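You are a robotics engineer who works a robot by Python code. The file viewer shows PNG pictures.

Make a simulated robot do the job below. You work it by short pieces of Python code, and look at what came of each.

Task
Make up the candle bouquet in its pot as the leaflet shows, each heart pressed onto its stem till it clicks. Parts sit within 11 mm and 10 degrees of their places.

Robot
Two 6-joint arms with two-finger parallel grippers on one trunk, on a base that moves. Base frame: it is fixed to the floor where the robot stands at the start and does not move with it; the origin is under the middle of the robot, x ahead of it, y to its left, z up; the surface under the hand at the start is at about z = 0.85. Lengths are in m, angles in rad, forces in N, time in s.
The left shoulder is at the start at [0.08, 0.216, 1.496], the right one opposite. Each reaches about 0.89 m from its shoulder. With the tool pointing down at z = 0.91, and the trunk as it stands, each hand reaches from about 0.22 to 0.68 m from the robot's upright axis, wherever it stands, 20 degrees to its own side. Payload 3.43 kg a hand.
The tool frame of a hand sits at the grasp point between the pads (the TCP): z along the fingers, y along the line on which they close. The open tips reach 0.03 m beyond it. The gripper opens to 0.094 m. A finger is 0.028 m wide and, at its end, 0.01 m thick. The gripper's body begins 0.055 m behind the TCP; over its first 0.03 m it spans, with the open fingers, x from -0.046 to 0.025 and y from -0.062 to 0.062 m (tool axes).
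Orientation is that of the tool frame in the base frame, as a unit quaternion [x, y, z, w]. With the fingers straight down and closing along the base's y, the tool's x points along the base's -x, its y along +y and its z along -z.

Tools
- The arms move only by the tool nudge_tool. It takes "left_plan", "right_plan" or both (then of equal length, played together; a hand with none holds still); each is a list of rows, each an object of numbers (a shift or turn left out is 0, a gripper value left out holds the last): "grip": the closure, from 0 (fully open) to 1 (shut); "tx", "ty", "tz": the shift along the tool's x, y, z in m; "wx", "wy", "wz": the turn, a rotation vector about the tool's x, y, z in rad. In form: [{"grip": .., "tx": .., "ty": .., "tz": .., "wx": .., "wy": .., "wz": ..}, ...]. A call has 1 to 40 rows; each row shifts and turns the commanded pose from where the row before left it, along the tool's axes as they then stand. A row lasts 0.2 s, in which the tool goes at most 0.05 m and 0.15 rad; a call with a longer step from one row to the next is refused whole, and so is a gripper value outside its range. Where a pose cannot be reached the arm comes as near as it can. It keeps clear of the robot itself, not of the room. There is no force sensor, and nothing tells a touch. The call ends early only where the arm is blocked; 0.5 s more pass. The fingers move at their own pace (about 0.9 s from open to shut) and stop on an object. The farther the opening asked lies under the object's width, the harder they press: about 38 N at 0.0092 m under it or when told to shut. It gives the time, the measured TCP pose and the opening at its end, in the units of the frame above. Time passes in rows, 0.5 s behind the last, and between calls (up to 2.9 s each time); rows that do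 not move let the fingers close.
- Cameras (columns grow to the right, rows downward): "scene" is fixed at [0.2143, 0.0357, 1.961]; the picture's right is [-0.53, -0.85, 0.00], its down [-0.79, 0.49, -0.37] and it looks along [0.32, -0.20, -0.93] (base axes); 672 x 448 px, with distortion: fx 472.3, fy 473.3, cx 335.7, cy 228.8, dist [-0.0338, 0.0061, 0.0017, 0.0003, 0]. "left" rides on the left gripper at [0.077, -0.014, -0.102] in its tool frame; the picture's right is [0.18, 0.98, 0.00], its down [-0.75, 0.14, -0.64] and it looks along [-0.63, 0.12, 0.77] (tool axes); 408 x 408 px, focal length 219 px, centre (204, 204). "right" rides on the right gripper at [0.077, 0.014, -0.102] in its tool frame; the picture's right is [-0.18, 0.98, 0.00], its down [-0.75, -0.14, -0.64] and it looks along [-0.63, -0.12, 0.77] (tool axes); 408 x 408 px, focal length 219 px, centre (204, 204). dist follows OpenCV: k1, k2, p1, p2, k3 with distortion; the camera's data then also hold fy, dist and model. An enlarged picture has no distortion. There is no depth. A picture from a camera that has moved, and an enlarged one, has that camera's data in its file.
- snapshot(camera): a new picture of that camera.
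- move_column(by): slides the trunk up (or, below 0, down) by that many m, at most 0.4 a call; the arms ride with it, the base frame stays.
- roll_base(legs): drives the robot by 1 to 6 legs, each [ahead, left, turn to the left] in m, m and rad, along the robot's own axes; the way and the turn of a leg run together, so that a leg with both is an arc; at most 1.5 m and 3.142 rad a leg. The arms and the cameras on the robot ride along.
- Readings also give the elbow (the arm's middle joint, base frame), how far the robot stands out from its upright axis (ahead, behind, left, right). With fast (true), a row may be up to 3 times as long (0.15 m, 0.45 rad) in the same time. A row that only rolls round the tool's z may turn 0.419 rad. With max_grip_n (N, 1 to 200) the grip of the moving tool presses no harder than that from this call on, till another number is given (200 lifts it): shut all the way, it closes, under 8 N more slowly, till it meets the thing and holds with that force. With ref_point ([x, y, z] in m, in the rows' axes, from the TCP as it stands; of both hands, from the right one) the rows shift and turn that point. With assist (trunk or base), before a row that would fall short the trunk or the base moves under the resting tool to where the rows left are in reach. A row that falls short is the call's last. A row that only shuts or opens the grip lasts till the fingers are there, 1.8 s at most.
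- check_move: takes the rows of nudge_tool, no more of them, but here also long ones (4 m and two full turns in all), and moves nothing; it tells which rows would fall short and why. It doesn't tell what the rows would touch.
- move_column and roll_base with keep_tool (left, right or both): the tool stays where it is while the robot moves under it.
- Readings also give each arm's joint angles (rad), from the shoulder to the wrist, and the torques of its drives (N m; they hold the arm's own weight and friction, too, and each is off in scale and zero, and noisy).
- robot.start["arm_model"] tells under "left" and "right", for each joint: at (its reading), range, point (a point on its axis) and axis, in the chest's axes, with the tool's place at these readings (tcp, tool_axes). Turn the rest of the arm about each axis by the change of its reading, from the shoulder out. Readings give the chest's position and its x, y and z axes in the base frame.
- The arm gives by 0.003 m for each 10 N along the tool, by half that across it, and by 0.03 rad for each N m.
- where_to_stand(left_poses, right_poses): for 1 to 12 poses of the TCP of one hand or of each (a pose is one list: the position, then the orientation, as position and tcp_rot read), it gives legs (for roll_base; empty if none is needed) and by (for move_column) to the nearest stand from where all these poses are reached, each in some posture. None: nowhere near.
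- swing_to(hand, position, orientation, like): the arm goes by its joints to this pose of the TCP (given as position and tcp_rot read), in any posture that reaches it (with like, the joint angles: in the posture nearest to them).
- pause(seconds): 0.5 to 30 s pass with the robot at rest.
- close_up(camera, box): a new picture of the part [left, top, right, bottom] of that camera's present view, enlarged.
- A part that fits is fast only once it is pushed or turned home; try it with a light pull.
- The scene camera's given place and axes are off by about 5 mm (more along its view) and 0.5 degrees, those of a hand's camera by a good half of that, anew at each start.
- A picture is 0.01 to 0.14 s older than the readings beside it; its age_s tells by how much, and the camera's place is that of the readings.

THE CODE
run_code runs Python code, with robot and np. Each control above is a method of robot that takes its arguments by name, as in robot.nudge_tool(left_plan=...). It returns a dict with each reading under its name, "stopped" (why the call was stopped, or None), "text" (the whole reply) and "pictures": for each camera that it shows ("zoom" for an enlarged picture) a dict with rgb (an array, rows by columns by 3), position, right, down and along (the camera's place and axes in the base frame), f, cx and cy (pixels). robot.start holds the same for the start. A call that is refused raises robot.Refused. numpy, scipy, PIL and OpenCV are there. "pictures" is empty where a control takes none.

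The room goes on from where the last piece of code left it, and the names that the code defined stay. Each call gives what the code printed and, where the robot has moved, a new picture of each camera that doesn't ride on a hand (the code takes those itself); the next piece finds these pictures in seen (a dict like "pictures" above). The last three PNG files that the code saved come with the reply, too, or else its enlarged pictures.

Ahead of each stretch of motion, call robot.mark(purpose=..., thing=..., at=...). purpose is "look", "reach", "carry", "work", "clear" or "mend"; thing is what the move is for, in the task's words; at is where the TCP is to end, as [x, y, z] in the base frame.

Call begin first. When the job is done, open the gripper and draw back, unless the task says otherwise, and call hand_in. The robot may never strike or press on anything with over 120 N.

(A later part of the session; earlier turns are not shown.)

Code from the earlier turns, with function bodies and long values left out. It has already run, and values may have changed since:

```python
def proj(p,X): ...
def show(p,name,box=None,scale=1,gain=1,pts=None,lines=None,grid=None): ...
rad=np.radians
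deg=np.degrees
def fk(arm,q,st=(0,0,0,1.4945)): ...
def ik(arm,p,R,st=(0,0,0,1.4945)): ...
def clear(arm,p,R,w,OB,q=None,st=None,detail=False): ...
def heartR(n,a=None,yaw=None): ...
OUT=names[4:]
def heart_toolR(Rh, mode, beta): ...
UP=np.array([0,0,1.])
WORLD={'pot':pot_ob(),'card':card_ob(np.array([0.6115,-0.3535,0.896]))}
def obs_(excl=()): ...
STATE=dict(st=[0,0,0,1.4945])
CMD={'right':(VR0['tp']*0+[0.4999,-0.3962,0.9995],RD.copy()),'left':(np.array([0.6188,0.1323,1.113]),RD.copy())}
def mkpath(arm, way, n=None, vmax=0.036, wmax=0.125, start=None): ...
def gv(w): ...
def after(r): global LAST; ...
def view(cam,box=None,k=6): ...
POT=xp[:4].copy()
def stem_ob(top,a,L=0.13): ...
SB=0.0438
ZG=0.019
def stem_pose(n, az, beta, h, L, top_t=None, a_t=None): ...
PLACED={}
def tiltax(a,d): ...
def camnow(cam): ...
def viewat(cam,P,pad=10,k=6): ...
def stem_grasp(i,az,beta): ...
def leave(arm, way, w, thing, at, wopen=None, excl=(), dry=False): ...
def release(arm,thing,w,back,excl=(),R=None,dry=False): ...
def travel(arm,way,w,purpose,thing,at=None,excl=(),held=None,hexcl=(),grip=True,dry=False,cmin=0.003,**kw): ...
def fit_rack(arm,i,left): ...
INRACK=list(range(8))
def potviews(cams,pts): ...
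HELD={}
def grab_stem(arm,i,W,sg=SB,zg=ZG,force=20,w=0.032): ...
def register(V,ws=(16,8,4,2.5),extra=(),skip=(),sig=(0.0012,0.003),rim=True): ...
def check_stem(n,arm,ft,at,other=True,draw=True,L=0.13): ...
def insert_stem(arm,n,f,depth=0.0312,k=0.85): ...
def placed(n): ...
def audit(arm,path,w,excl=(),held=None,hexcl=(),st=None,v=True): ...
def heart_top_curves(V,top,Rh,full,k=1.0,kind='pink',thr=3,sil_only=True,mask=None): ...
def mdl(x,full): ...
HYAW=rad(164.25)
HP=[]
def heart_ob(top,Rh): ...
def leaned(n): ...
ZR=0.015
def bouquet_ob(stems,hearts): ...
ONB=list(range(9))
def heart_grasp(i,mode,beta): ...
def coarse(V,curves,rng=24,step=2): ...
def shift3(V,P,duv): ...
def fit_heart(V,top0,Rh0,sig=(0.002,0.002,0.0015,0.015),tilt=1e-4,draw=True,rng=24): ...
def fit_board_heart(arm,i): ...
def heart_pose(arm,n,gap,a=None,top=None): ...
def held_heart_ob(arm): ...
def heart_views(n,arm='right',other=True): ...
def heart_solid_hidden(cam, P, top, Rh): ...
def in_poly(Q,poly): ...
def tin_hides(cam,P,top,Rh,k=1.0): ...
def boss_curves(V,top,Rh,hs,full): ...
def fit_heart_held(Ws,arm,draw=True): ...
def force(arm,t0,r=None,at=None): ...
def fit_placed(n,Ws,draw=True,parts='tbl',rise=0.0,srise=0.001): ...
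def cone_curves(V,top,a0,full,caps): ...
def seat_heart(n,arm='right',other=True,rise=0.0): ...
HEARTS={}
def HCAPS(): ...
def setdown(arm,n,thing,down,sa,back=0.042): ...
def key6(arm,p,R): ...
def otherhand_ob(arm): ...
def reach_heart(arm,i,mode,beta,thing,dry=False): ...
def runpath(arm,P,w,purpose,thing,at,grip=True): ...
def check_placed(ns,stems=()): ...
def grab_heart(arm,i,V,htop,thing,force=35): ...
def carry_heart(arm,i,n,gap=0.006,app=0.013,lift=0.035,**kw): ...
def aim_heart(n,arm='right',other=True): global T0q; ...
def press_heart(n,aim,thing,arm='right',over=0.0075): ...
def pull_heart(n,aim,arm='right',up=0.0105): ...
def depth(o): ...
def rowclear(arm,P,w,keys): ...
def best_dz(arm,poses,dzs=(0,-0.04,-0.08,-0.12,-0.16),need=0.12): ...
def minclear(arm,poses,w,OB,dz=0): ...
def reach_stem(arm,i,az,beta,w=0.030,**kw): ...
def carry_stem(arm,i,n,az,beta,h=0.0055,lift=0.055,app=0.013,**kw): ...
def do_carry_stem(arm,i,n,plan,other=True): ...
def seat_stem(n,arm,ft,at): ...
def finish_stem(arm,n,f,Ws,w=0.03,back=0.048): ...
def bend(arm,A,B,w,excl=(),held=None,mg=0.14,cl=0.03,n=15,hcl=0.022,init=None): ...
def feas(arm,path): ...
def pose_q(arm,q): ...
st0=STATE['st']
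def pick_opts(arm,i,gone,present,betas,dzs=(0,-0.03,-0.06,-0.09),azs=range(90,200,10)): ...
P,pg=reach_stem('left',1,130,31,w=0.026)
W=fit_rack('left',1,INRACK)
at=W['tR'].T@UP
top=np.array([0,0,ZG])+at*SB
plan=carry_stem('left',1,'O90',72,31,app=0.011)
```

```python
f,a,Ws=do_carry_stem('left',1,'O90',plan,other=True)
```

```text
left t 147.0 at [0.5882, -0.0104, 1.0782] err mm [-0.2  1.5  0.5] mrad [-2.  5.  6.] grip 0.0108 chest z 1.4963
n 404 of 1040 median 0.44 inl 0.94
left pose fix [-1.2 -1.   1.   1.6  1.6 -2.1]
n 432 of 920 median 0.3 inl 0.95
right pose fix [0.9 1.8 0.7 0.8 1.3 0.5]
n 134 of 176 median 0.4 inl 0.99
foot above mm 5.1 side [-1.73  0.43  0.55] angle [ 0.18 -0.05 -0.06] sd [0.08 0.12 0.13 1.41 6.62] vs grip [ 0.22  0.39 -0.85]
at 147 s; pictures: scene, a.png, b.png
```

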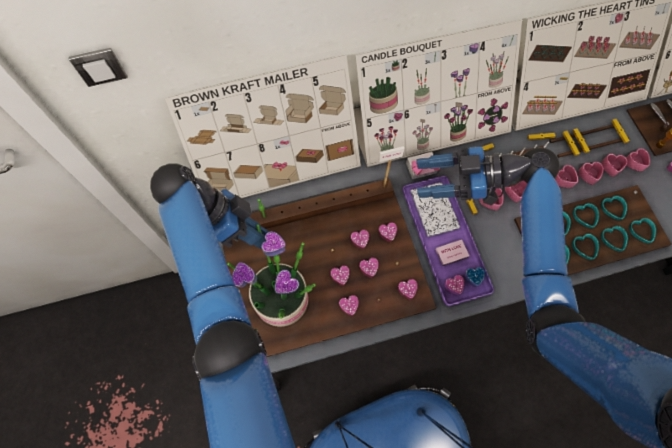

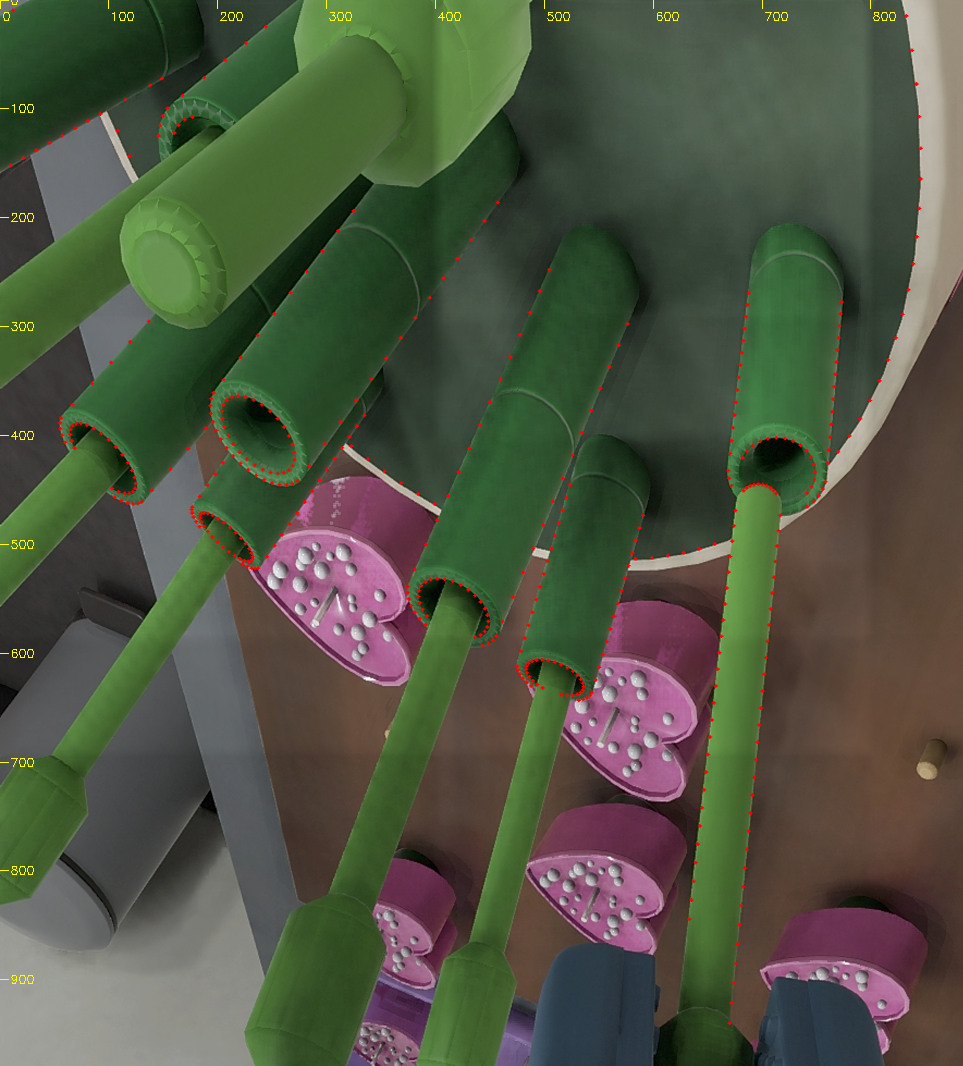

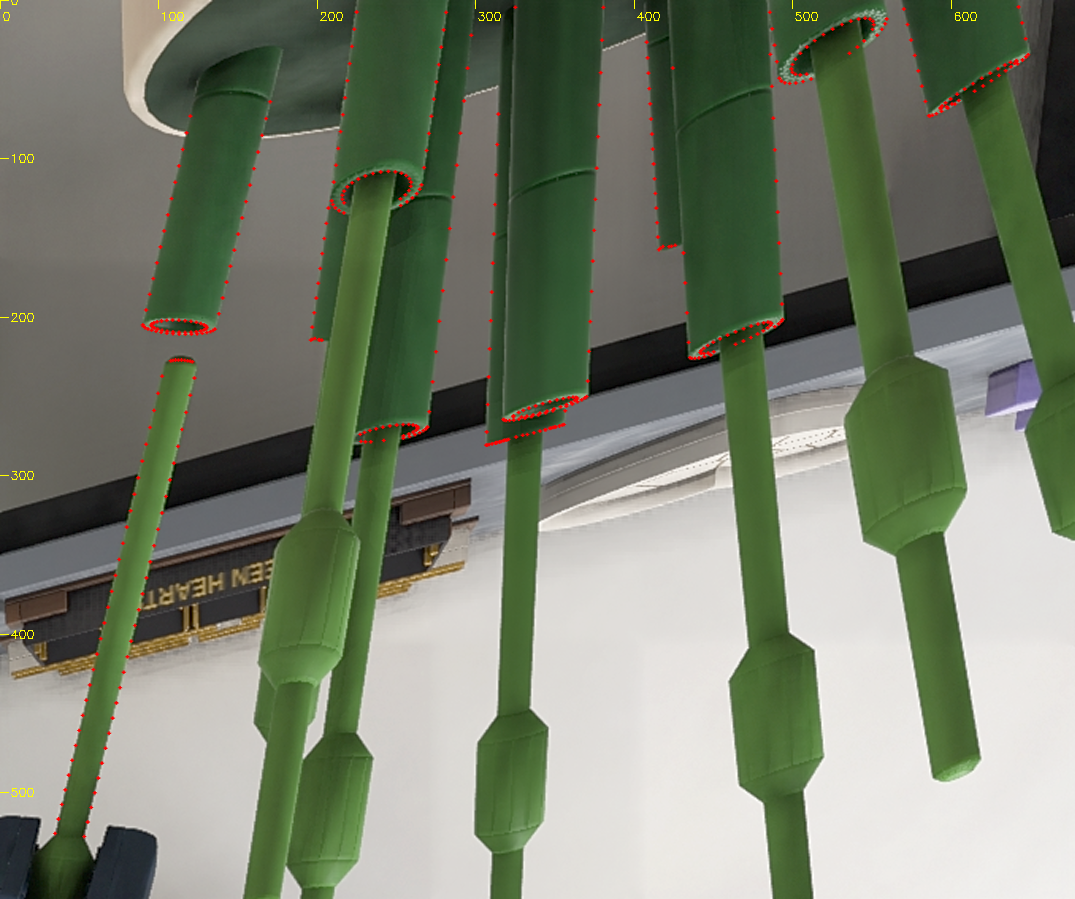

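```python
finish_stem('left','O90',f,Ws,w=0.026)
print(STATE['st'],st0)
```

```text
left t 148.4 at [0.5793, -0.0086, 1.0441] err mm [-0.4  0.8  1.2] mrad [-2.  2.  6.] grip 0.0108 chest z 1.4964
torque change [ 0.48 -3.67 -0.23 -0.81 -0.41 -0.23  0.01]
n 315 of 1040 median 0.54 inl 0.87
left pose fix [ 0.4 -1.4  0.9  1.1  1.2 -0. ]
>> depth by hand pose 29.1 side [ 0.  -0.1 -0. ]
left: 4 rows, margin 0.11 at 3 (end 0.11), clear 5 mm sO90 at 0, joint step 0.03
left t 150.2 at [0.5984, 0.011, 1.0812] err mm [-0.5  0.  -0.7] mrad [-2.  2.  6.] grip 0.0259 chest z 1.4963
[-0.0472, -0.0491, np.float64(-0.13864434368836334), 1.4963] [-0.0478, -0.05, np.float64(-0.13864434368836334), 1.4959]
at 150 s; pictures: scene, c.png
```

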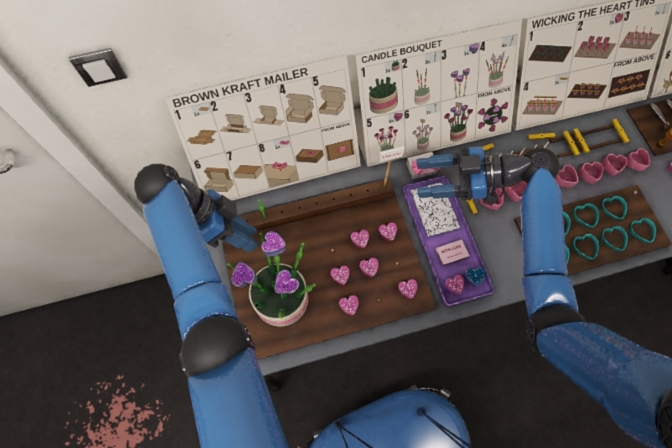

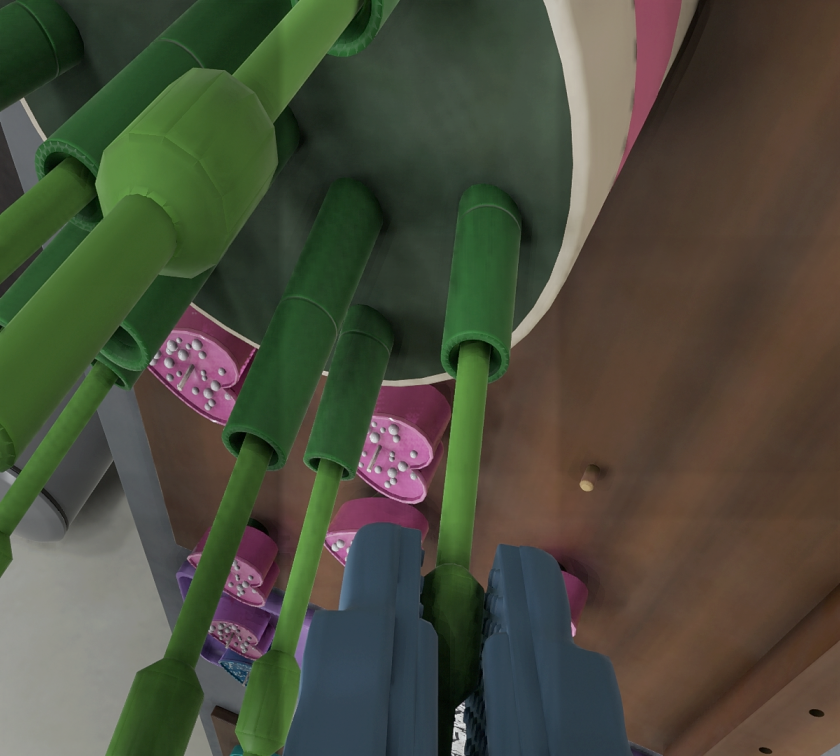

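```python
def evalposes(arm,ps,w,OB,dz=0):
    st=(*STATE['st'][:3],STATE['st'][3]+dz); ms=[];cs=[]
    for p,R in ps:
        q,m=ik(arm,p,R,st); ms.append(m); cs.append(clear(arm,p,R,w,OB,q,st))
    return min(ms),min(cs)
OB=obs_(['rs2']); OB=OB[np.linalg.norm(OB[:,:2]-[0.55,0.0],axis=1)<0.4]
for b in (20,25,28,31,34):
    for dz in (0,-0.02,-0.035):
        L=[]
        for az in range(110,150,4):
            p,R=stem_grasp(2,az,b); m,c=evalposes('left',[(p,R),(p+UP*0.03,R),(p+UP*0.06,R),(p-R[:,2]*0.05,R)],0.026,OB,dz)
            if m>0.04 and c>0.003: L.append('%d:%.2f/%d'%(az,m,c*1000))
        print('pick',b,dz,L)
    for dz in (0,-0.02,-0.035):
        L=[]
        for az in range(100,180,6):
            ps=[]
            for h,bk in ((0.0165,0),(-0.03,0),(-0.03,0.048)):
                p,R=stem_pose('O210',rad(az),rad(b),h,0.13); ps.append((p-R[:,2]*bk,R))
            m,c=evalposes('left',ps,0.026,OB,dz)
            if m>0.03 and c>0.003: L.append('%d:%.2f/%d'%(az,m,c*1000))
        print('   place',b,dz,L)
```

```text
pick 20 0 []
pick 20 -0.02 ['134:0.12/8']
pick 20 -0.035 ['126:0.17/15', '130:0.24/10', '134:0.29/7']
   place 20 0 ['100:0.09/11', '106:0.12/13', '112:0.15/14', '118:0.18/16', '124:0.21/16', '130:0.24/16', '136:0.27/16', '142:0.29/15', '148:0.31/14', '154:0.32/12', '160:0.33/10', '166:0.34/8', '172:0.34/6', '178:0.34/4']
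   place 20 -0.02 ['100:0.05/11', '106:0.08/13', '112:0.11/14', '118:0.13/16', '124:0.16/16', '130:0.19/16', '136:0.21/16', '142:0.23/15', '148:0.25/14', '154:0.27/12', '160:0.27/10', '166:0.28/8', '172:0.28/6', '178:0.27/4']
   place 20 -0.035 ['106:0.04/13', '112:0.07/14', '118:0.10/16', '124:0.12/16', '130:0.15/16', '136:0.17/16', '142:0.19/15', '148:0.21/14', '154:0.22/12', '160:0.23/10', '166:0.23/8', '172:0.23/6', '178:0.22/4']
pick 25 0 []
pick 25 -0.02 []
pick 25 -0.035 ['118:0.18/9']
   place 25 0 ['100:0.12/18', '106:0.16/20', '112:0.19/22', '118:0.23/23', '124:0.27/24', '130:0.31/24', '136:0.35/24', '142:0.38/22', '148:0.41/21', '154:0.43/20', '160:0.41/17', '166:0.39/15', '172:0.38/13', '178:0.37/10']
   place 25 -0.02 ['100:0.08/18', '106:0.11/20', '112:0.15/22', '118:0.19/23', '124:0.22/24', '130:0.26/24', '136:0.29/24', '142:0.32/22', '148:0.35/21', '154:0.37/20', '160:0.36/17', '166:0.35/15', '172:0.33/13', '178:0.32/10']
   place 25 -0.035 ['100:0.04/18', '106:0.08/20', '112:0.12/22', '118:0.15/23', '124:0.19/24', '130:0.22/24', '136:0.25/24', '142:0.28/22', '148:0.31/21', '154:0.32/20', '160:0.33/17', '166:0.31/15', '172:0.30/13', '178:0.29/10']
pick 28 0 []
pick 28 -0.02 ['118:0.04/12']
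pick 28 -0.035 ['114:0.14/8']
   place 28 0 ['100:0.13/18', '106:0.17/20', '112:0.22/22', '118:0.26/23', '124:0.31/24', '130:0.35/26', '136:0.39/24', '142:0.43/23', '148:0.45/21', '154:0.42/20', '160:0.40/18', '166:0.38/16', '172:0.36/14', '178:0.35/12']
   place 28 -0.02 ['100:0.09/18', '106:0.13/20', '112:0.18/22', '118:0.22/23', '124:0.26/24', '130:0.30/26', '136:0.34/24', '142:0.38/23', '148:0.40/21', '154:0.37/20', '160:0.35/18', '166:0.33/16', '172:0.32/14', '178:0.31/12']
   place 28 -0.035 ['100:0.06/18', '106:0.10/20', '112:0.14/22', '118:0.18/23', '124:0.23/24', '130:0.27/26', '136:0.30/24', '142:0.34/23', '148:0.37/21', '154:0.34/20', '160:0.32/18', '166:0.30/16', '172:0.28/14', '178:0.27/12']
pick 31 0 []
pick 31 -0.02 []
pick 31 -0.035 []
   place 31 0 ['100:0.14/18', '106:0.19/20', '112:0.24/22', '118:0.29/23', '124:0.34/24', '130:0.39/25', '136:0.44/24', '142:0.48/22', '148:0.45/21', '154:0.42/20', '160:0.39/18', '166:0.37/16', '172:0.35/14', '178:0.34/13']
   place 31 -0.02 ['100:0.11/18', '106:0.15/20', '112:0.20/22', '118:0.25/23', '124:0.30/24', '130:0.34/25', '136:0.39/24', '142:0.43/22', '148:0.40/21', '154:0.37/20', '160:0.34/18', '166:0.32/16', '172:0.30/14', '178:0.29/13']
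   place 31 -0.035 ['100:0.08/18', '106:0.12/20', '112:0.17/22', '118:0.22/23', '124:0.26/24', '130:0.31/25', '136:0.35/24', '142:0.40/22', '148:0.36/21', '154:0.33/20', '160:0.31/18', '166:0.29/16', '172:0.27/14', '178:0.26/13']
pick 34 0 []
pick 34 -0.02 []
pick 34 -0.035 []
   place 34 0 ['100:0.16/18', '106:0.21/20', '112:0.26/21', '118:0.31/23', '124:0.37/24', '130:0.43/25', '136:0.48/24', '142:0.49/22', '148:0.45/21', '154:0.42/20', '160:0.39/18', '166:0.36/16', '172:0.34/14', '178:0.33/13']
   place 34 -0.02 ['100:0.12/18', '106:0.17/20', '112:0.22/21', '118:0.27/23', '124:0.33/24', '130:0.38/25', '136:0.44/24', '142:0.44/22', '148:0.40/21', '154:0.37/20', '160:0.34/18', '166:0.31/16', '172:0.30/14', '178:0.28/13']
   place 34 -0.035 ['100:0.09/18', '106:0.14/20', '112:0.19/21', '118:0.24/23', '124:0.30/24', '130:0.35/25', '136:0.40/24', '142:0.40/22', '148:0.36/21', '154:0.33/20', '160:0.30/18', '166:0.28/16', '172:0.26/14', '178:0.25/13']
at 150 s; pictures: none, as the robot has not moved
```

```python
for b,az in ((20,124),(20,126),(21,124),(22,122),(22,124),(23,120),(23,122)):
    p,R=stem_grasp(2,az,b); print(b,az,[np.round(evalposes('left',[(p+UP*0.0,R),(p+UP*0.03,R),(p+UP*0.06,R),(p-R[:,2]*0.05,R)],0.026,OB,dz),3) for dz in (-0.035,-0.04,-0.045)])
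pg,Rg=stem_grasp(2,124,21); DZ=0.038
B=(pg-Rg[:,2]*0.045+UP*DZ,Rg)
P=mkpath('left',bend('left',CMD['left'],B,0.026)+[B]); audit('left',P,0.026); print(feas('left',P)); print(np.array([p for p,_ in P]).round(3))
for k in (0,0.25,0.5,0.75,1):
    print(k,np.round(evalposes('left',[(B[0]-UP*DZ*k,Rg)],0.026,obs_(),-DZ*k),3),np.round(evalposes('right',[(CMD['right'][0]-UP*DZ*k,CMD['right'][1])],0.057,obs_(),-DZ*k),3))
print(list(WORLD))
```

```text
20 124 [array([0.114, 0.014]), array([0.185, 0.014]), array([0.238, 0.013])]
20 126 [array([0.167, 0.015]), array([0.224, 0.014]), array([0.27, 0.01])]
21 124 [array([0.175, 0.011]), array([0.231, 0.011]), array([0.276, 0.008])]
22 122 [array([0.174, 0.008]), array([0.231, 0.008]), array([0.276, 0.006])]
22 124 [array([0.22 , 0.008]), array([0.268, 0.007]), array([0.309, 0.004])]
23 120 [array([0.165, 0.01 ]), array([0.224, 0.009]), array([0.27 , 0.005])]
23 122 [array([0.216, 0.006]), array([0.265, 0.006]), array([0.306, 0.002])]
bend cost 0.44 [ 0.04  0.08 -0.    0.03  0.   -0.03  0.01  0.01  0.02  0.04  0.05 -0.01]
left: 11 rows, margin 0.12 at 0 (end 0.60), clear 14 mm sO90 at 0, joint step 0.13
(True, 'every row is in reach')
[[ 0.604  0.015  1.081]
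 [ 0.616  0.024  1.079]
 [ 0.632  0.031  1.076]
 [ 0.645  0.03   1.074]
 [ 0.654  0.022  1.072]
 [ 0.662  0.009  1.069]
 [ 0.667 -0.006  1.065]
 [ 0.673 -0.021  1.06 ]
 [ 0.678 -0.034  1.052]
 [ 0.682 -0.04   1.047]
 [ 0.683 -0.043  1.045]]
0 [0.598 0.027] [0.389 0.058]
0.25 [0.598 0.021] [0.389 0.056]
0.5 [0.598 0.014] [0.389 0.055]
0.75 [0.598 0.01 ] [0.389 0.054]
1 [0.598 0.01 ] [0.389 0.053]
['pot', 'card', 'rs2', 'bh1', 'bh2', 'bh3', 'bh4', 'bh6', 'bh8', 'leaf', 'rack', 'sI300', 'hI300', 'sI60', 'hI60', 'sI180', 'hI180', 'sO30', 'sO270', 'sO330', 'sO150', 'sO90']
at 150 s; pictures: scene
```

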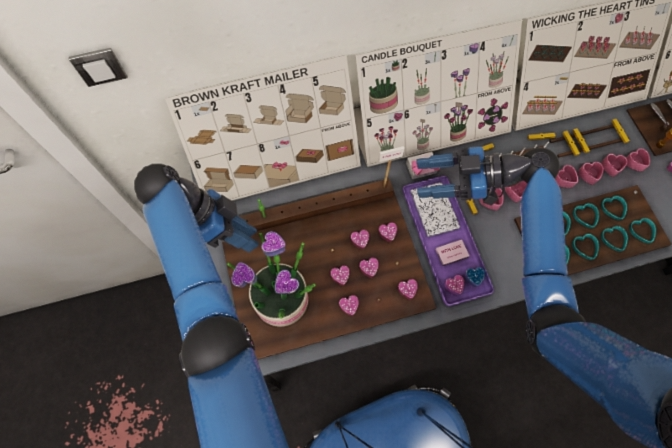

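```python
pg,Rg=stem_grasp(2,125,20); DZ=0.037
B=(pg-Rg[:,2]*0.045+UP*DZ,Rg)
P=mkpath('left',bend('left',CMD['left'],B,0.026)+[B]); m,c=audit('left',P,0.026); assert c>0.008 and feas('left',P)[0]
for k in (0,0.5,1):
    mc=evalposes('left',[(B[0]-UP*DZ*k,Rg)],0.026,obs_(),-DZ*k); print(mc); assert mc[1]>0.007
runpath('left',P,0.026,'reach','stem',pg)
z0=LAST['chest position'][2]
r=robot.move_column(by=-DZ); after(r); dz=r['chest position'][2]-z0; print(dz,r['left_position'],r['right_position'],r['stopped'],STATE['st'])
for a_ in CMD: CMD[a_]=(CMD[a_][0]+UP*dz,CMD[a_][1])
print(np.array(r['left_position'])-CMD['left'][0])
W=fit_rack('left',2,INRACK)
```

```text
bend cost 0.42 [ 0.04  0.08  0.    0.03 -0.   -0.03  0.01  0.01  0.01  0.04  0.03 -0.01]
left: 11 rows, margin 0.12 at 0 (end 0.58), clear 14 mm sO90 at 0, joint step 0.13
(np.float64(0.5817158736937454), np.float64(0.02781748809573783))
(np.float64(0.5817158736937454), np.float64(0.013839846099584292))
(np.float64(0.5817158736937454), np.float64(0.010299999999999927))
left t 152.9 at [0.6828, -0.0438, 1.0449] err mm [-0.5  0.2  0.8] mrad [ 2. -1. -1.] grip 0.0259 chest z 1.4963
-0.03770000000000007 [0.6822, -0.044, 1.0083] [0.4977, -0.3773, 1.0717] None [-0.0481, -0.0495, np.float64(-0.13864434368836334), 1.4586]
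[-0.0011  0.      0.0019]
n 146 of 252 median 0.23 inl 0.99
pose fix [ 1.3 -0.4  1.2  0.8 -0.3  0.1]
at 154 s; pictures: scene, a.png
```

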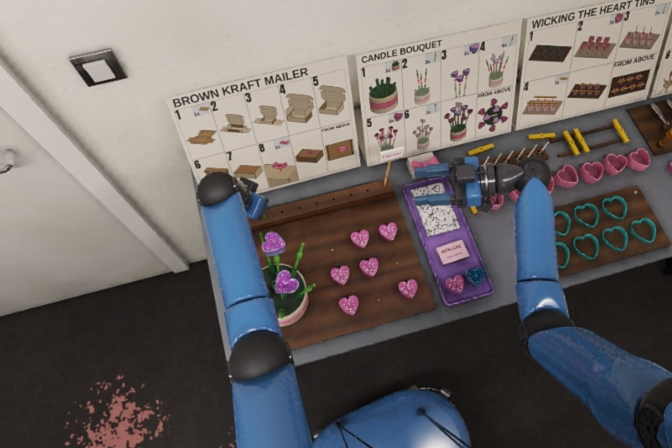

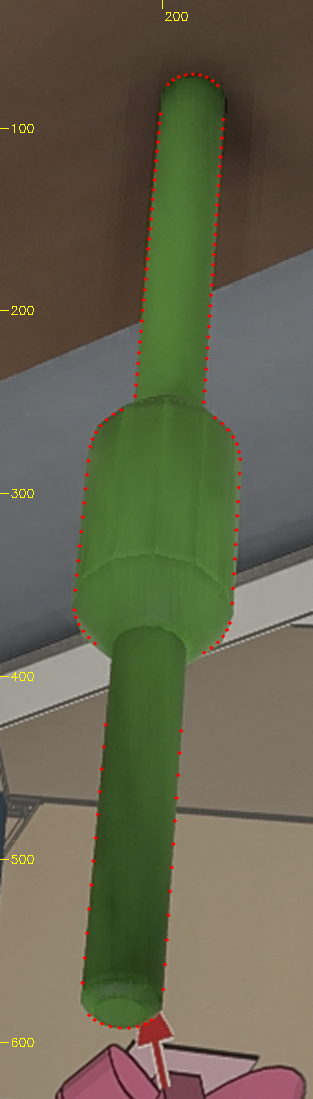

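```python
q,m=ik('left',*CMD['left'],STATE['st']); _,_,S,E,Wr=fk('left',q,STATE['st']); print(S,E,Wr)
V=viewat('right',np.array([Wr+UP*0.06,E,POT[:3],CMD['left'][0],HEARTS['I300'][0]]),10); show(V,'b.png',gain=1.2,pts=[proj(V,Wr),proj(V,E)])
pg,Rg=stem_grasp(2,125,20); q,m=ik('left',pg,Rg,STATE['st'])
print(sorted((round(clear('left',pg,Rg,0.026,WORLD[k],q,STATE['st'])*1000),k) for k in WORLD)[:5])
```

```text
[0.0605 0.1531 1.4588] [0.3332 0.0877 1.2263] [0.643  0.0134 1.1991]
[(7, 'rs2'), (17, 'sO90'), (18, 'hI180'), (18, 'hI60'), (20, 'sO150')]
at 154 s; pictures: b.png
```

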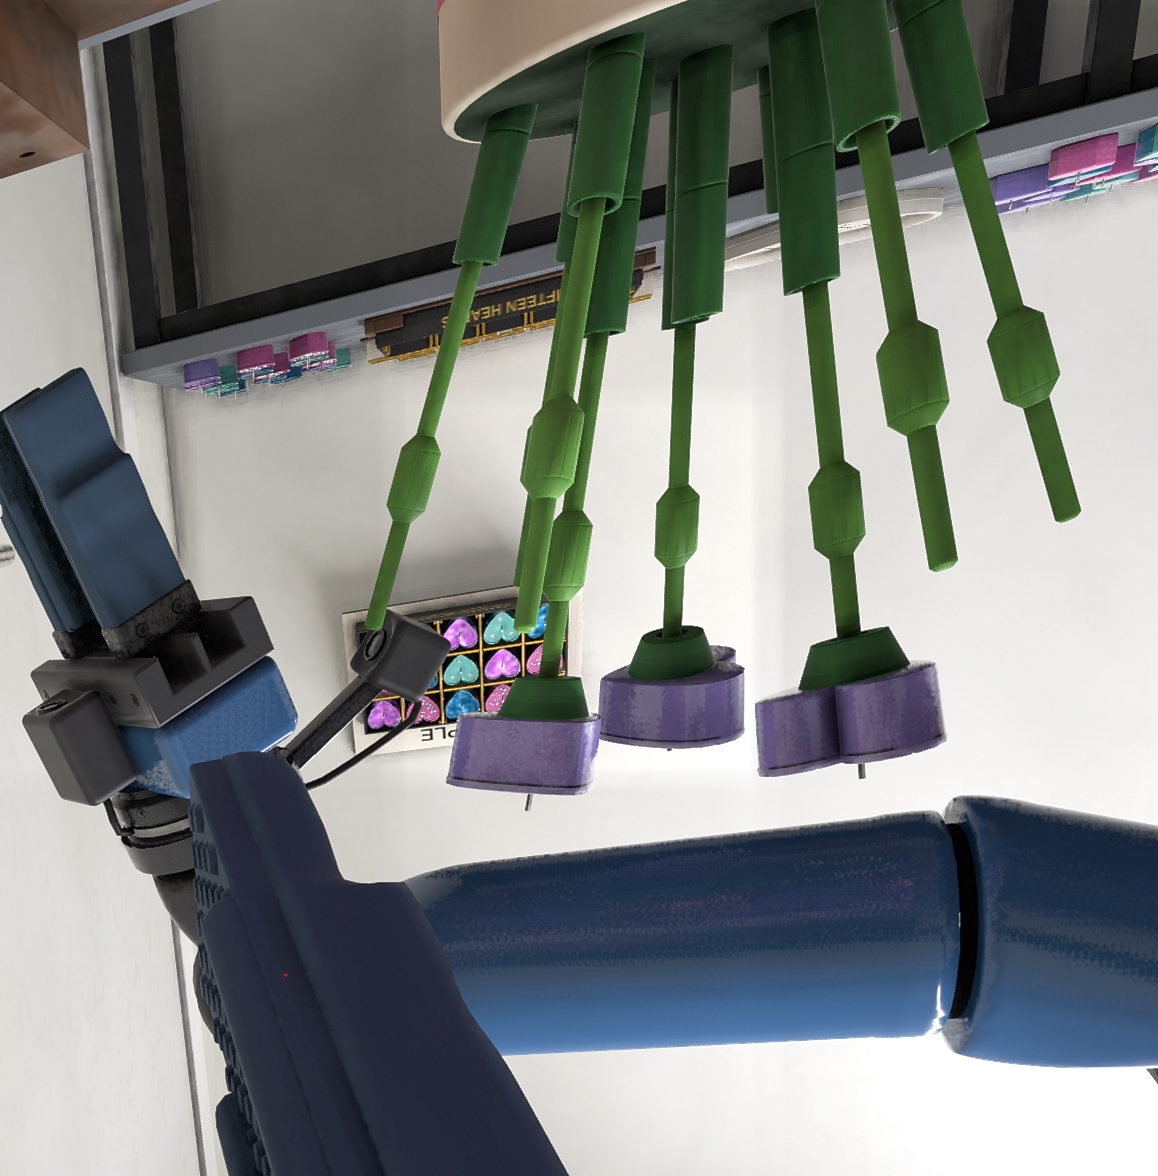

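```python
r=grab_stem('left',2,W,w=0.026)
plan=carry_stem('left',2,'O210',130,20,app=0.011,init=([0.03,0.10,0.02],[0.02,0.10,0.0]))
print(feas('left',plan[0]))
print(np.array([p for p,_ in plan[0]]).round(3))
```

```text
left: 4 rows, margin 0.12 at 3 (end 0.12), clear 15 mm sO150 at 0, joint step 0.16
left t 156.5 at [0.6921, -0.0567, 0.9649] err mm [-0.2  0.8  1.7] mrad [ 2. -1. -1.] grip 0.0107 chest z 1.4586
bend cost 2.22 [ 0.08  0.04  0.06  0.12  0.13  0.05  0.01  0.17 -0.02  0.    0.   -0.03]
left: 15 rows, margin 0.14 at 11.5 (end 0.18), clear 17 mm sO90 at 0, joint step 0.16
 held: 82 85 88 92 94 101 107 101 97 91 88 87 88 77 66 55 48 43 44 45 51 50 44 29 16 8pot 4pot 0pot -3pot
(True, 'every row is in reach')
[[ 0.692 -0.058  0.972]
 [ 0.692 -0.058  0.991]
 [ 0.692 -0.057  1.011]
 [ 0.692 -0.046  1.034]
 [ 0.687 -0.016  1.051]
 [ 0.675  0.016  1.062]
 [ 0.657  0.047  1.069]
 [ 0.636  0.075  1.072]
 [ 0.611  0.101  1.073]
 [ 0.581  0.121  1.074]
 [ 0.547  0.132  1.075]
 [ 0.512  0.127  1.078]
 [ 0.487  0.109  1.084]
 [ 0.475  0.095  1.085]
 [ 0.475  0.093  1.078]]
at 156 s; pictures: scene
```

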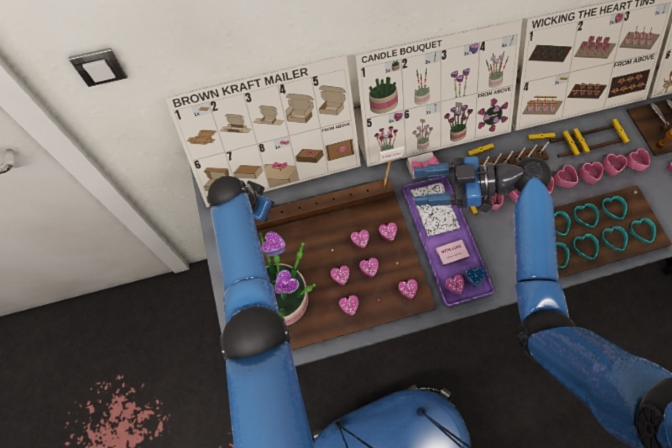

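```python
f,a,Ws=do_carry_stem('left',2,'O210',plan,other=True)
```

```text
left t 159.9 at [0.4752, 0.0923, 1.08] err mm [ 0.1 -0.2  2.4] mrad [ 5. -1.  2.] grip 0.0107 chest z 1.459
n 582 of 1040 median 0.39 inl 0.95
left pose fix [ 1.1 -0.7  0.8  1.4  0.2 -1. ]
n 424 of 920 median 0.35 inl 0.88
right pose fix [ 1.   1.9  0.6  1.9 -0.9  3.4]
n 84 of 176 median 0.19 inl 1.0
foot above mm 9.1 side [-0.61 -0.73  0.17] angle [-0.14  0.15 -0.05] sd [0.17 0.21 0.26 4.09 2.08] vs grip [-0.17  0.17  0.36]
at 160 s; pictures: scene, a.png, b.png
```

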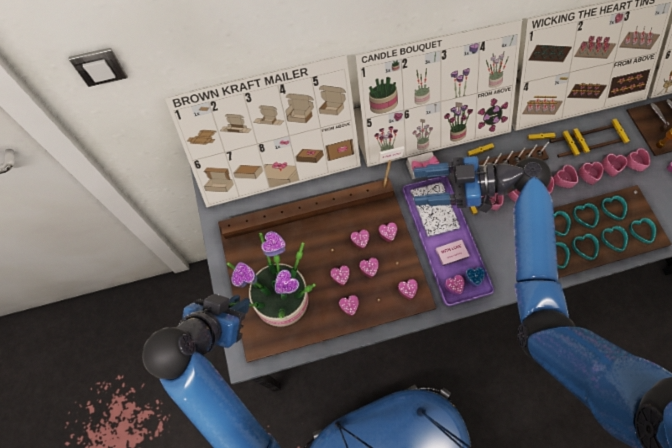

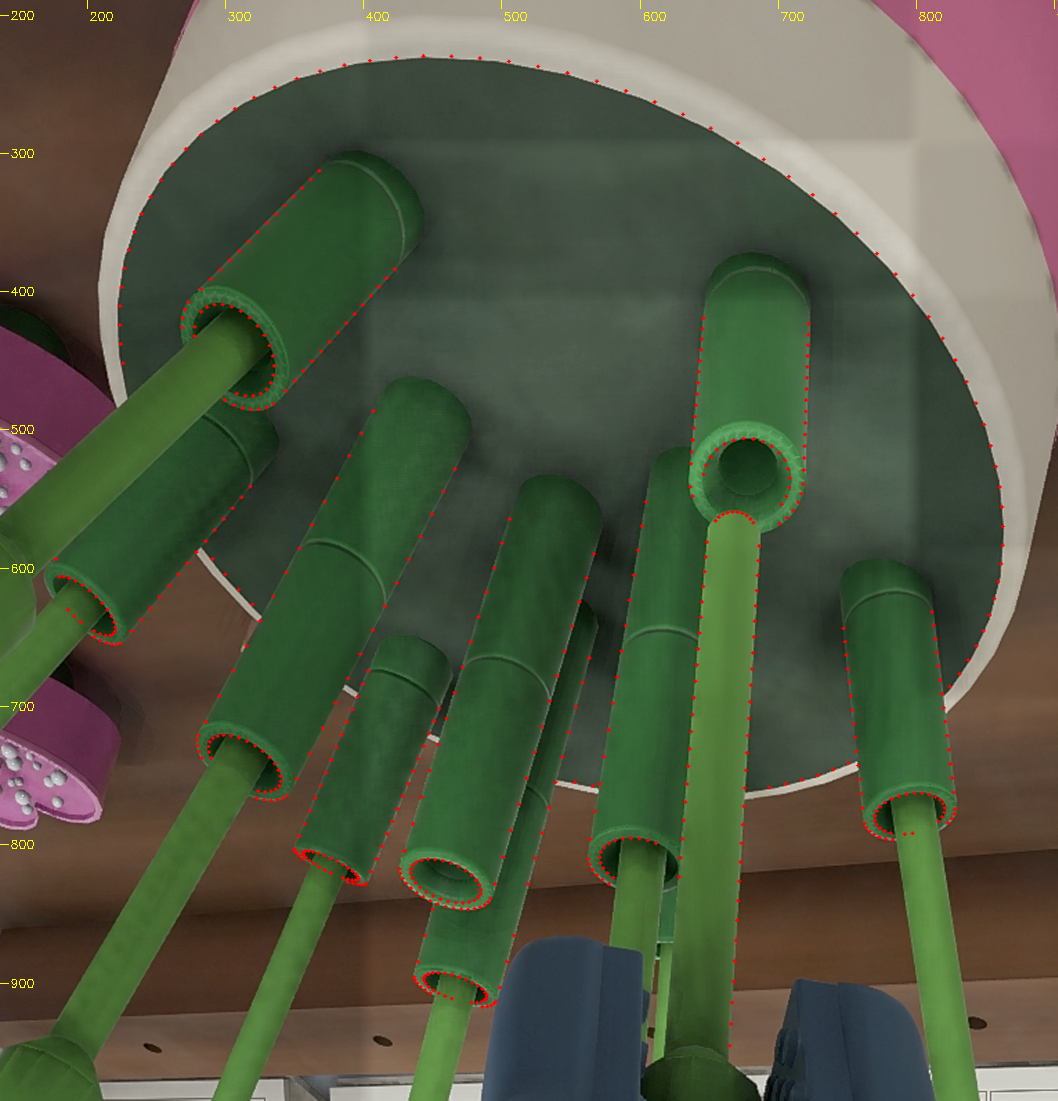

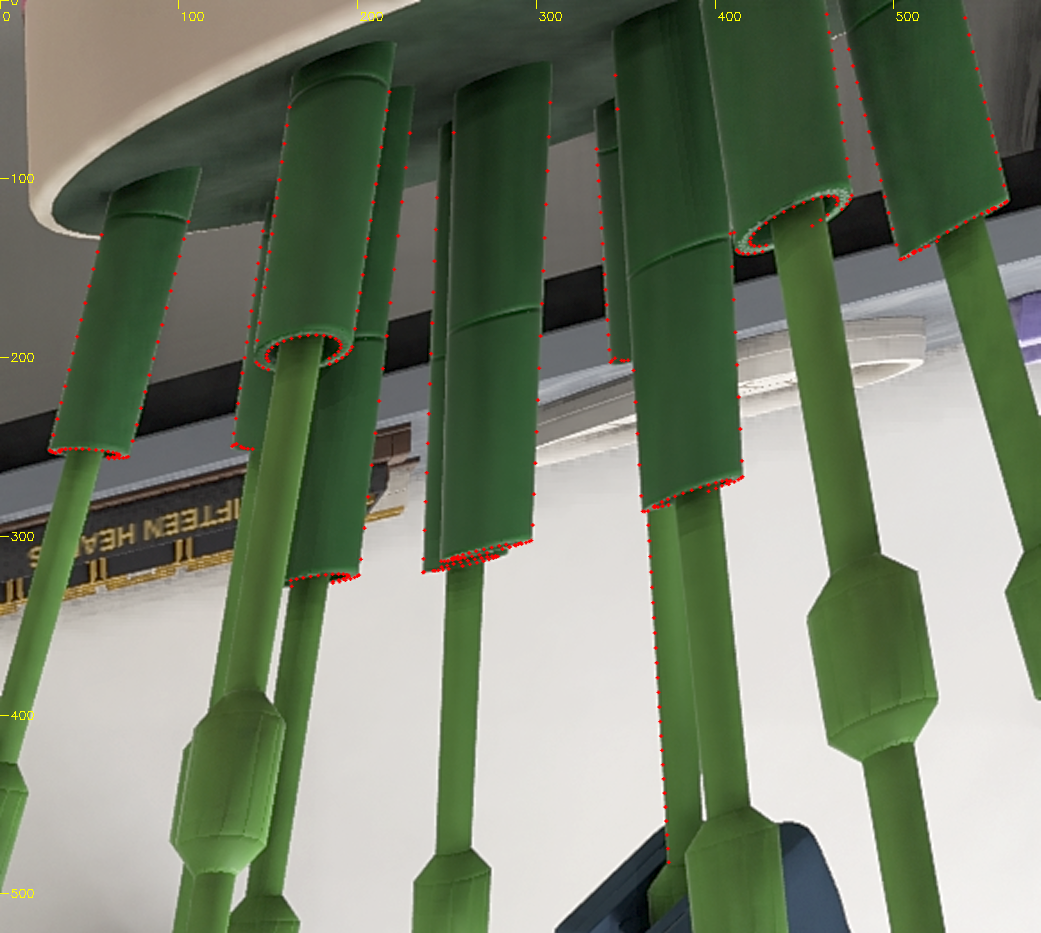

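```python
insert_stem('left','O210',f,depth=0.0308)
d,s_=seat_stem('O210','left',Ws[0]['tR'].T@(f-Ws[0]['tp']),HELD['left'][1])
```

```text
left t 161.5 at [0.4771, 0.0828, 1.0428] err mm [-1.4  1.   3.4] mrad [ 1. -5.  1.] grip 0.0107 chest z 1.4588
torque change [-0.17 -3.03  0.22 -1.51 -0.63 -0.12  0.  ]
n 444 of 1040 median 0.48 inl 0.91
left pose fix [ 0.6  0.3  1.5  0.3  1.2 -1.3]
>> depth by hand pose 29.1 side [ 0.   0.2 -0.1]
at 162 s; pictures: scene, c.png
```

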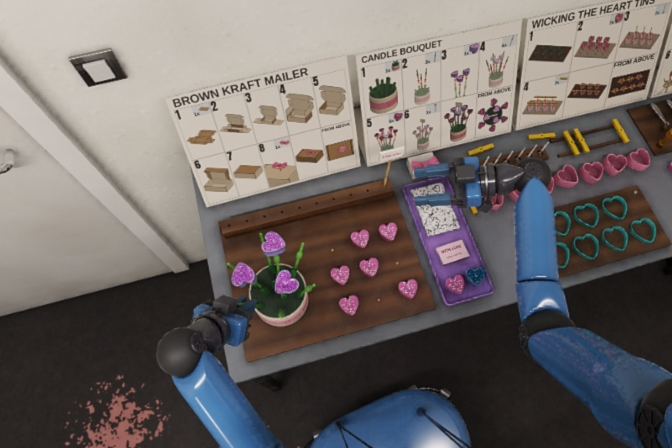

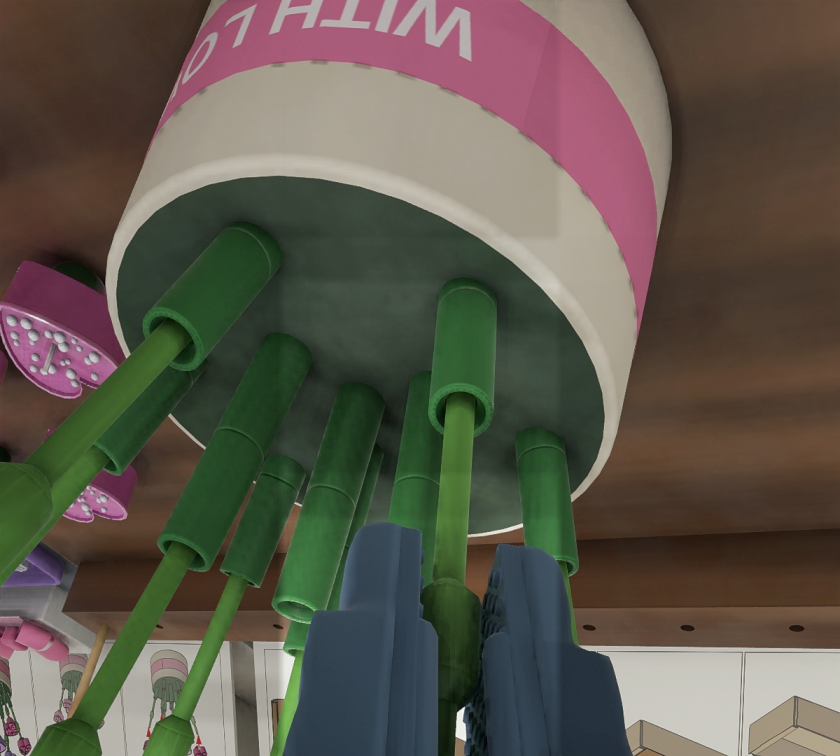

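```python
assert 0.028<d<0.0315
placed('O210')
print({i:HP[i].round(3) for i in ONB},deg(HYAW))
def pink_ob(n):
    st,a=leaned(n); return heart_ob(st+a*0.0204,heartR(n,a))
def place_poses(n,mode,beta):
    st,a=leaned(n); Rh=heartR(n,a); R=heart_toolR(Rh,mode,rad(beta)); p=st+a*0.0204-R[:,2]*ZR
    return [(p+a*0.030,R),(p+a*0.016,R),(p-a*0.002,R),(p-R[:,2]*0.036,R)]
base=np.concatenate([WORLD[k] for k in ['pot','hI300','hI60','hI180','sI300','sI60','sI180']])
for n in OUT:
    OBn=np.concatenate([base]+[pink_ob(m) for m in OUT if m!=n])
    for arm in ('left','right'):
        for mode in (90,-90):
            for dz in (0,0.037):
                L=[]
                for b in (10,15,20,25,30,35):
                    m,c=evalposes(arm,place_poses(n,mode,b),0.057,OBn,dz)
                    if m>0.06: L.append('%d:%.2f/%d'%(b,m,c*1000))
                if L: print(n,arm,mode,dz,L)
for i in ONB:
    OBn=np.concatenate([obs_(['bh%d'%i])]+[pink_ob(m) for m in OUT])
    for arm in ('left','right'):
        for mode in (90,-90):
            for dz in (0,0.037):
                L=[]
                for b in (10,15,20,25,30,35):
                    p,R=heart_grasp(i,mode,b); m,c=evalposes(arm,[(p,R),(p+UP*0.035,R),(p-R[:,2]*0.06,R)],0.057,OBn,dz)
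                    if m>0.06: L.append('%d:%.2f/%d'%(b,m,c*1000))
                if L: print('pick',i,arm,mode,dz,L)
```

```text
{1: array([ 0.523, -0.234,  0.892]), 2: array([ 0.503, -0.304,  0.892]), 3: array([ 0.47 , -0.145,  0.892]), 4: array([ 0.451, -0.214,  0.892]), 6: array([ 0.398, -0.124,  0.892]), 8: array([ 0.359, -0.263,  0.892])} 164.25
O90 left -90 0.037 ['30:0.09/8', '35:0.15/5']
O90 right -90 0 ['15:0.21/16', '20:0.18/13', '25:0.17/11', '30:0.19/8', '35:0.21/5']
O90 right -90 0.037 ['15:0.07/16', '20:0.27/13', '25:0.26/11', '30:0.28/8', '35:0.30/5']
O30 right 90 0 ['35:0.08/21']
O30 right 90 0.037 ['15:0.06/25', '20:0.08/24', '25:0.10/23', '30:0.12/22', '35:0.14/21']
O330 right 90 0 ['10:0.12/20', '15:0.22/19', '20:0.33/18', '25:0.33/17', '30:0.32/17', '35:0.32/16']
O330 right 90 0.037 ['10:0.24/20', '15:0.34/19', '20:0.42/18', '25:0.40/17', '30:0.40/17', '35:0.41/16']
O270 left 90 0 ['10:0.06/26']
O270 left 90 0.037 ['10:0.13/26', '15:0.11/25', '20:0.09/24', '25:0.09/23', '30:0.10/22', '35:0.12/21']
O210 left 90 0.037 ['30:0.07/17', '35:0.10/16']
O210 right -90 0 ['35:0.07/6']
O210 right -90 0.037 ['10:0.11/18', '15:0.11/16', '20:0.11/14', '25:0.12/11', '30:0.13/8', '35:0.15/6']
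O150 right -90 0 ['20:0.11/20', '25:0.26/17', '30:0.27/14', '35:0.29/11']
O150 right -90 0.037 ['25:0.29/17', '30:0.30/14', '35:0.31/11']
pick 1 left -90 0 ['15:0.11/-12', '20:0.18/-12', '25:0.19/-29', '30:0.15/-45']
pick 1 right 90 0 ['10:0.31/10', '15:0.33/10', '20:0.35/9', '25:0.37/9', '30:0.39/8', '35:0.41/8']
pick 1 right 90 0.037 ['10:0.42/10', '15:0.44/10', '20:0.46/9', '25:0.48/9', '30:0.49/8', '35:0.51/8']
pick 1 right -90 0 ['10:0.26/4', '15:0.26/7', '20:0.26/-5', '25:0.28/-22']
pick 1 right -90 0.037 ['10:0.38/4', '15:0.35/7', '20:0.13/-5']
pick 2 right 90 0 ['10:0.26/36', '15:0.27/35', '20:0.29/34', '25:0.30/33', '30:0.31/33', '35:0.33/33']
pick 2 right 90 0.037 ['10:0.37/36', '15:0.38/35', '20:0.40/34', '25:0.41/33', '30:0.42/33', '35:0.43/33']
pick 2 right -90 0 ['10:0.22/36', '15:0.22/36', '20:0.22/34', '25:0.22/33', '30:0.23/19', '35:0.25/-3']
pick 2 right -90 0.037 ['10:0.34/36', '15:0.34/36', '20:0.34/34', '25:0.35/33', '30:0.22/19']
pick 3 left 90 0 ['10:0.22/3', '15:0.22/10', '20:0.22/9', '25:0.23/9', '30:0.25/8']
pick 3 left 90 0.037 ['10:0.34/10', '15:0.34/10', '20:0.32/9', '25:0.19/9']
pick 3 left -90 0 ['10:0.28/-39', '15:0.30/-45', '20:0.32/-52', '25:0.34/-58', '30:0.36/-59', '35:0.38/-61']
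pick 3 left -90 0.037 ['10:0.39/-32', '15:0.41/-41', '20:0.43/-47', '25:0.45/-59', '30:0.47/-58', '35:0.48/-60']
pick 3 right 90 0 ['10:0.27/11', '15:0.30/10', '20:0.34/9', '25:0.37/9', '30:0.40/8', '35:0.44/8']
pick 3 right 90 0.037 ['10:0.38/11', '15:0.41/10', '20:0.44/9', '25:0.48/9', '30:0.51/8', '35:0.53/8']
pick 3 right -90 0 ['10:0.17/-27', '15:0.16/-36', '20:0.15/-41', '25:0.16/-50', '30:0.18/-54', '35:0.08/-48']
pick 3 right -90 0.037 ['10:0.28/-27', '15:0.28/-36', '20:0.28/-38', '25:0.28/-44']
pick 4 left 90 0 ['10:0.28/12', '15:0.24/12', '20:0.21/12']
pick 4 left 90 0.037 ['10:0.26/12']
pick 4 left -90 0 ['10:0.34/-2', '15:0.37/-14', '20:0.39/-28', '25:0.42/-42', '30:0.45/-55', '35:0.48/-60']
pick 4 left -90 0.037 ['10:0.42/-2', '15:0.45/-7', '20:0.49/-22', '25:0.52/-36', '30:0.55/-49', '35:0.58/-60']
pick 4 right 90 0 ['10:0.21/12', '15:0.24/12', '20:0.27/12', '25:0.29/11', '30:0.31/11', '35:0.33/11']
pick 4 right 90 0.037 ['10:0.32/12', '15:0.35/12', '20:0.37/12', '25:0.39/11', '30:0.41/11', '35:0.43/11']
pick 4 right -90 0 ['10:0.12/-11', '15:0.11/-13', '20:0.10/-15', '25:0.09/-21', '30:0.09/-34', '35:0.10/-41']
pick 4 right -90 0.037 ['10:0.24/-11', '15:0.22/-13', '20:0.21/-15', '25:0.21/-21', '30:0.21/-34', '35:0.23/-41']
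pick 6 left 90 0 ['10:0.10/12', '15:0.08/12', '20:0.07/12', '25:0.06/12']
pick 6 left 90 0.037 ['10:0.21/12', '15:0.19/12', '20:0.18/12', '25:0.17/12', '30:0.17/12', '35:0.14/11']
pick 6 left -90 0 ['10:0.20/-30', '15:0.22/-41', '20:0.25/-50', '25:0.28/-48', '30:0.30/-53', '35:0.32/-59']
pick 6 left -90 0.037 ['10:0.31/-30', '15:0.33/-41', '20:0.36/-50', '25:0.38/-48', '30:0.40/-53', '35:0.41/-58']
pick 6 right 90 0 ['10:0.21/12', '15:0.26/12', '20:0.30/12', '25:0.35/12', '30:0.39/12', '35:0.42/11']
pick 6 right 90 0.037 ['10:0.33/12', '15:0.37/12', '20:0.41/12', '25:0.45/12', '30:0.49/12', '35:0.52/11']
pick 6 right -90 0 ['10:0.07/-30']
pick 6 right -90 0.037 ['10:0.18/-30', '15:0.15/-41', '20:0.13/-50', '25:0.12/-50', '30:0.12/-53', '35:0.14/-52']
pick 8 left 90 0 ['10:0.09/48']
pick 8 left 90 0.037 ['10:0.09/48']
pick 8 left -90 0 ['10:0.22/43', '15:0.25/31', '20:0.29/24', '25:0.32/28', '30:0.35/11', '35:0.38/-10']
pick 8 left -90 0.037 ['10:0.22/43', '15:0.25/31', '20:0.29/24', '25:0.32/28', '30:0.35/12', '35:0.38/-10']
pick 8 right 90 0 ['10:0.13/48', '15:0.15/47', '20:0.16/46', '25:0.18/46', '30:0.18/46', '35:0.19/45']
pick 8 right 90 0.037 ['10:0.24/48', '15:0.26/47', '20:0.27/46', '25:0.28/46', '30:0.28/46', '35:0.28/45']
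pick 8 right -90 0.037 ['10:0.15/41', '15:0.13/29', '20:0.11/21', '25:0.09/25', '30:0.07/12']
at 162 s; pictures: none, as the robot has not moved
```

```python
jobs=[('left',6,'O210',90,(30,33,35)),('left',3,'O270',90,(12,15,20)),('right',2,'O150',-90,(25,28)),('right',8,'O90',-90,(18,20,23)),('right',1,'O30',90,(25,30,35)),('right',4,'O330',90,(20,))]
for arm,i,n,mode,bs in jobs:
    OBn=np.concatenate([base]+[pink_ob(m) for m in OUT if m!=n]); OBp=np.concatenate([obs_(['bh%d'%i])]+[pink_ob(m) for m in OUT if m!=n])
    for b in bs:
        s=''
        for dz in (0.037,0.042,0.047):
            p,R=heart_grasp(i,mode,b); m,c=evalposes(arm,[(p,R),(p+UP*0.035,R),(p-R[:,2]*0.06,R)],0.057,OBp,dz); m2,c2=evalposes(arm,place_poses(n,mode,b),0.057,OBn,dz)
            s+=' | %.2f/%d %.2f/%d'%(m,c*1000,m2,c2*1000)
        print(arm,i,n,b,s)
p0,R0=CMD['left']; WORLD.pop('sO210',None); so=stem_ob(*PLACED['O210'])
for bk in (0.015,0.025,0.035):
    print(bk,[(round(1000*evalposes('left',[(p0-R0[:,2]*bk+UP*u,R0)],0.026,obs_(),u)[1]),round(1000*evalposes('left',[(p0-R0[:,2]*bk+UP*u,R0)],0.026,so,u)[1])) for u in (0,0.015,0.03,0.045)])
```

```text
left 6 O210 30  | 0.17/12 0.07/17 | 0.17/12 0.08/17 | 0.17/12 0.09/17
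left 6 O210 33  | 0.15/11 0.09/17 | 0.15/11 0.10/17 | 0.15/11 0.10/17
left 6 O210 35  | 0.14/11 0.10/16 | 0.14/11 0.11/16 | 0.14/11 0.12/16
left 3 O270 12  | 0.34/10 0.12/25 | 0.35/10 0.13/25 | 0.37/10 0.14/25
left 3 O270 15  | 0.34/10 0.11/25 | 0.35/10 0.12/25 | 0.35/10 0.13/25
left 3 O270 20  | 0.32/9 0.09/24 | 0.32/9 0.10/24 | 0.30/9 0.12/24
right 2 O150 25  | 0.35/33 0.29/17 | 0.36/33 0.29/17 | 0.31/33 0.29/17
right 2 O150 28  | 0.31/28 0.30/15 | 0.25/28 0.30/15 | 0.18/28 0.30/15
right 8 O90 18  | 0.12/24 0.29/14 | 0.13/24 0.29/14 | 0.15/24 0.26/14
right 8 O90 20  | 0.11/21 0.27/13 | 0.12/21 0.29/13 | 0.14/21 0.30/13
right 8 O90 23  | 0.09/22 0.26/12 | 0.11/22 0.28/12 | 0.12/22 0.29/12
right 1 O30 25  | 0.48/9 0.10/23 | 0.49/9 0.11/23 | 0.51/9 0.12/23
right 1 O30 30  | 0.49/8 0.12/22 | 0.51/8 0.13/22 | 0.52/8 0.14/22
right 1 O30 35  | 0.51/8 0.14/21 | 0.52/8 0.15/21 | 0.52/8 0.16/21
right 4 O330 20  | 0.37/12 0.42/18 | 0.39/12 0.43/18 | 0.40/12 0.44/18
0.015 [(26, 6), (30, 5), (25, 5), (17, 3)]
0.025 [(34, 6), (33, 7), (26, 5), (17, 4)]
0.035 [(41, 9), (34, 7), (26, 5), (19, 12)]
at 162 s; pictures: none, as the robot has not moved
```

```python
release('left','stem',0.026,-CMD['left'][1][:,2]*0.033); WORLD['sO210']=stem_ob(*PLACED['O210'])
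z0=LAST['chest position'][2]
r=robot.move_column(by=0.044); after(r); dz=r['chest position'][2]-z0; print(dz,r['left_position'],r['right_position'],r['stopped'],STATE['st'])
for a_ in CMD: CMD[a_]=(CMD[a_][0]+UP*dz,CMD[a_][1]); print(np.array(r[a_+'_position'])-CMD[a_][0])
V=view('left',[0,0,408,408]); show(V,'a.png',gain=1.3,scale=0.7)
```

```text
left: 3 rows, margin 0.20 at 2 (end 0.20), clear 21 mm hI180 at 0, joint step 0.05
left t 163.1 at [0.4679, 0.0995, 1.0675] err mm [-1.   0.8  1.4] mrad [-1. -3.  2.] grip 0.0257 chest z 1.4583
0.043400000000000105 [0.4685, 0.0972, 1.1105] [0.4989, -0.3786, 1.1147] None [-0.0469, -0.0501, np.float64(-0.13864434368836334), 1.5017]
[ 0.0002 -0.0003  0.0002]
[-0.0004 -0.0015  0.001 ]
at 164 s; pictures: scene, a.png
```

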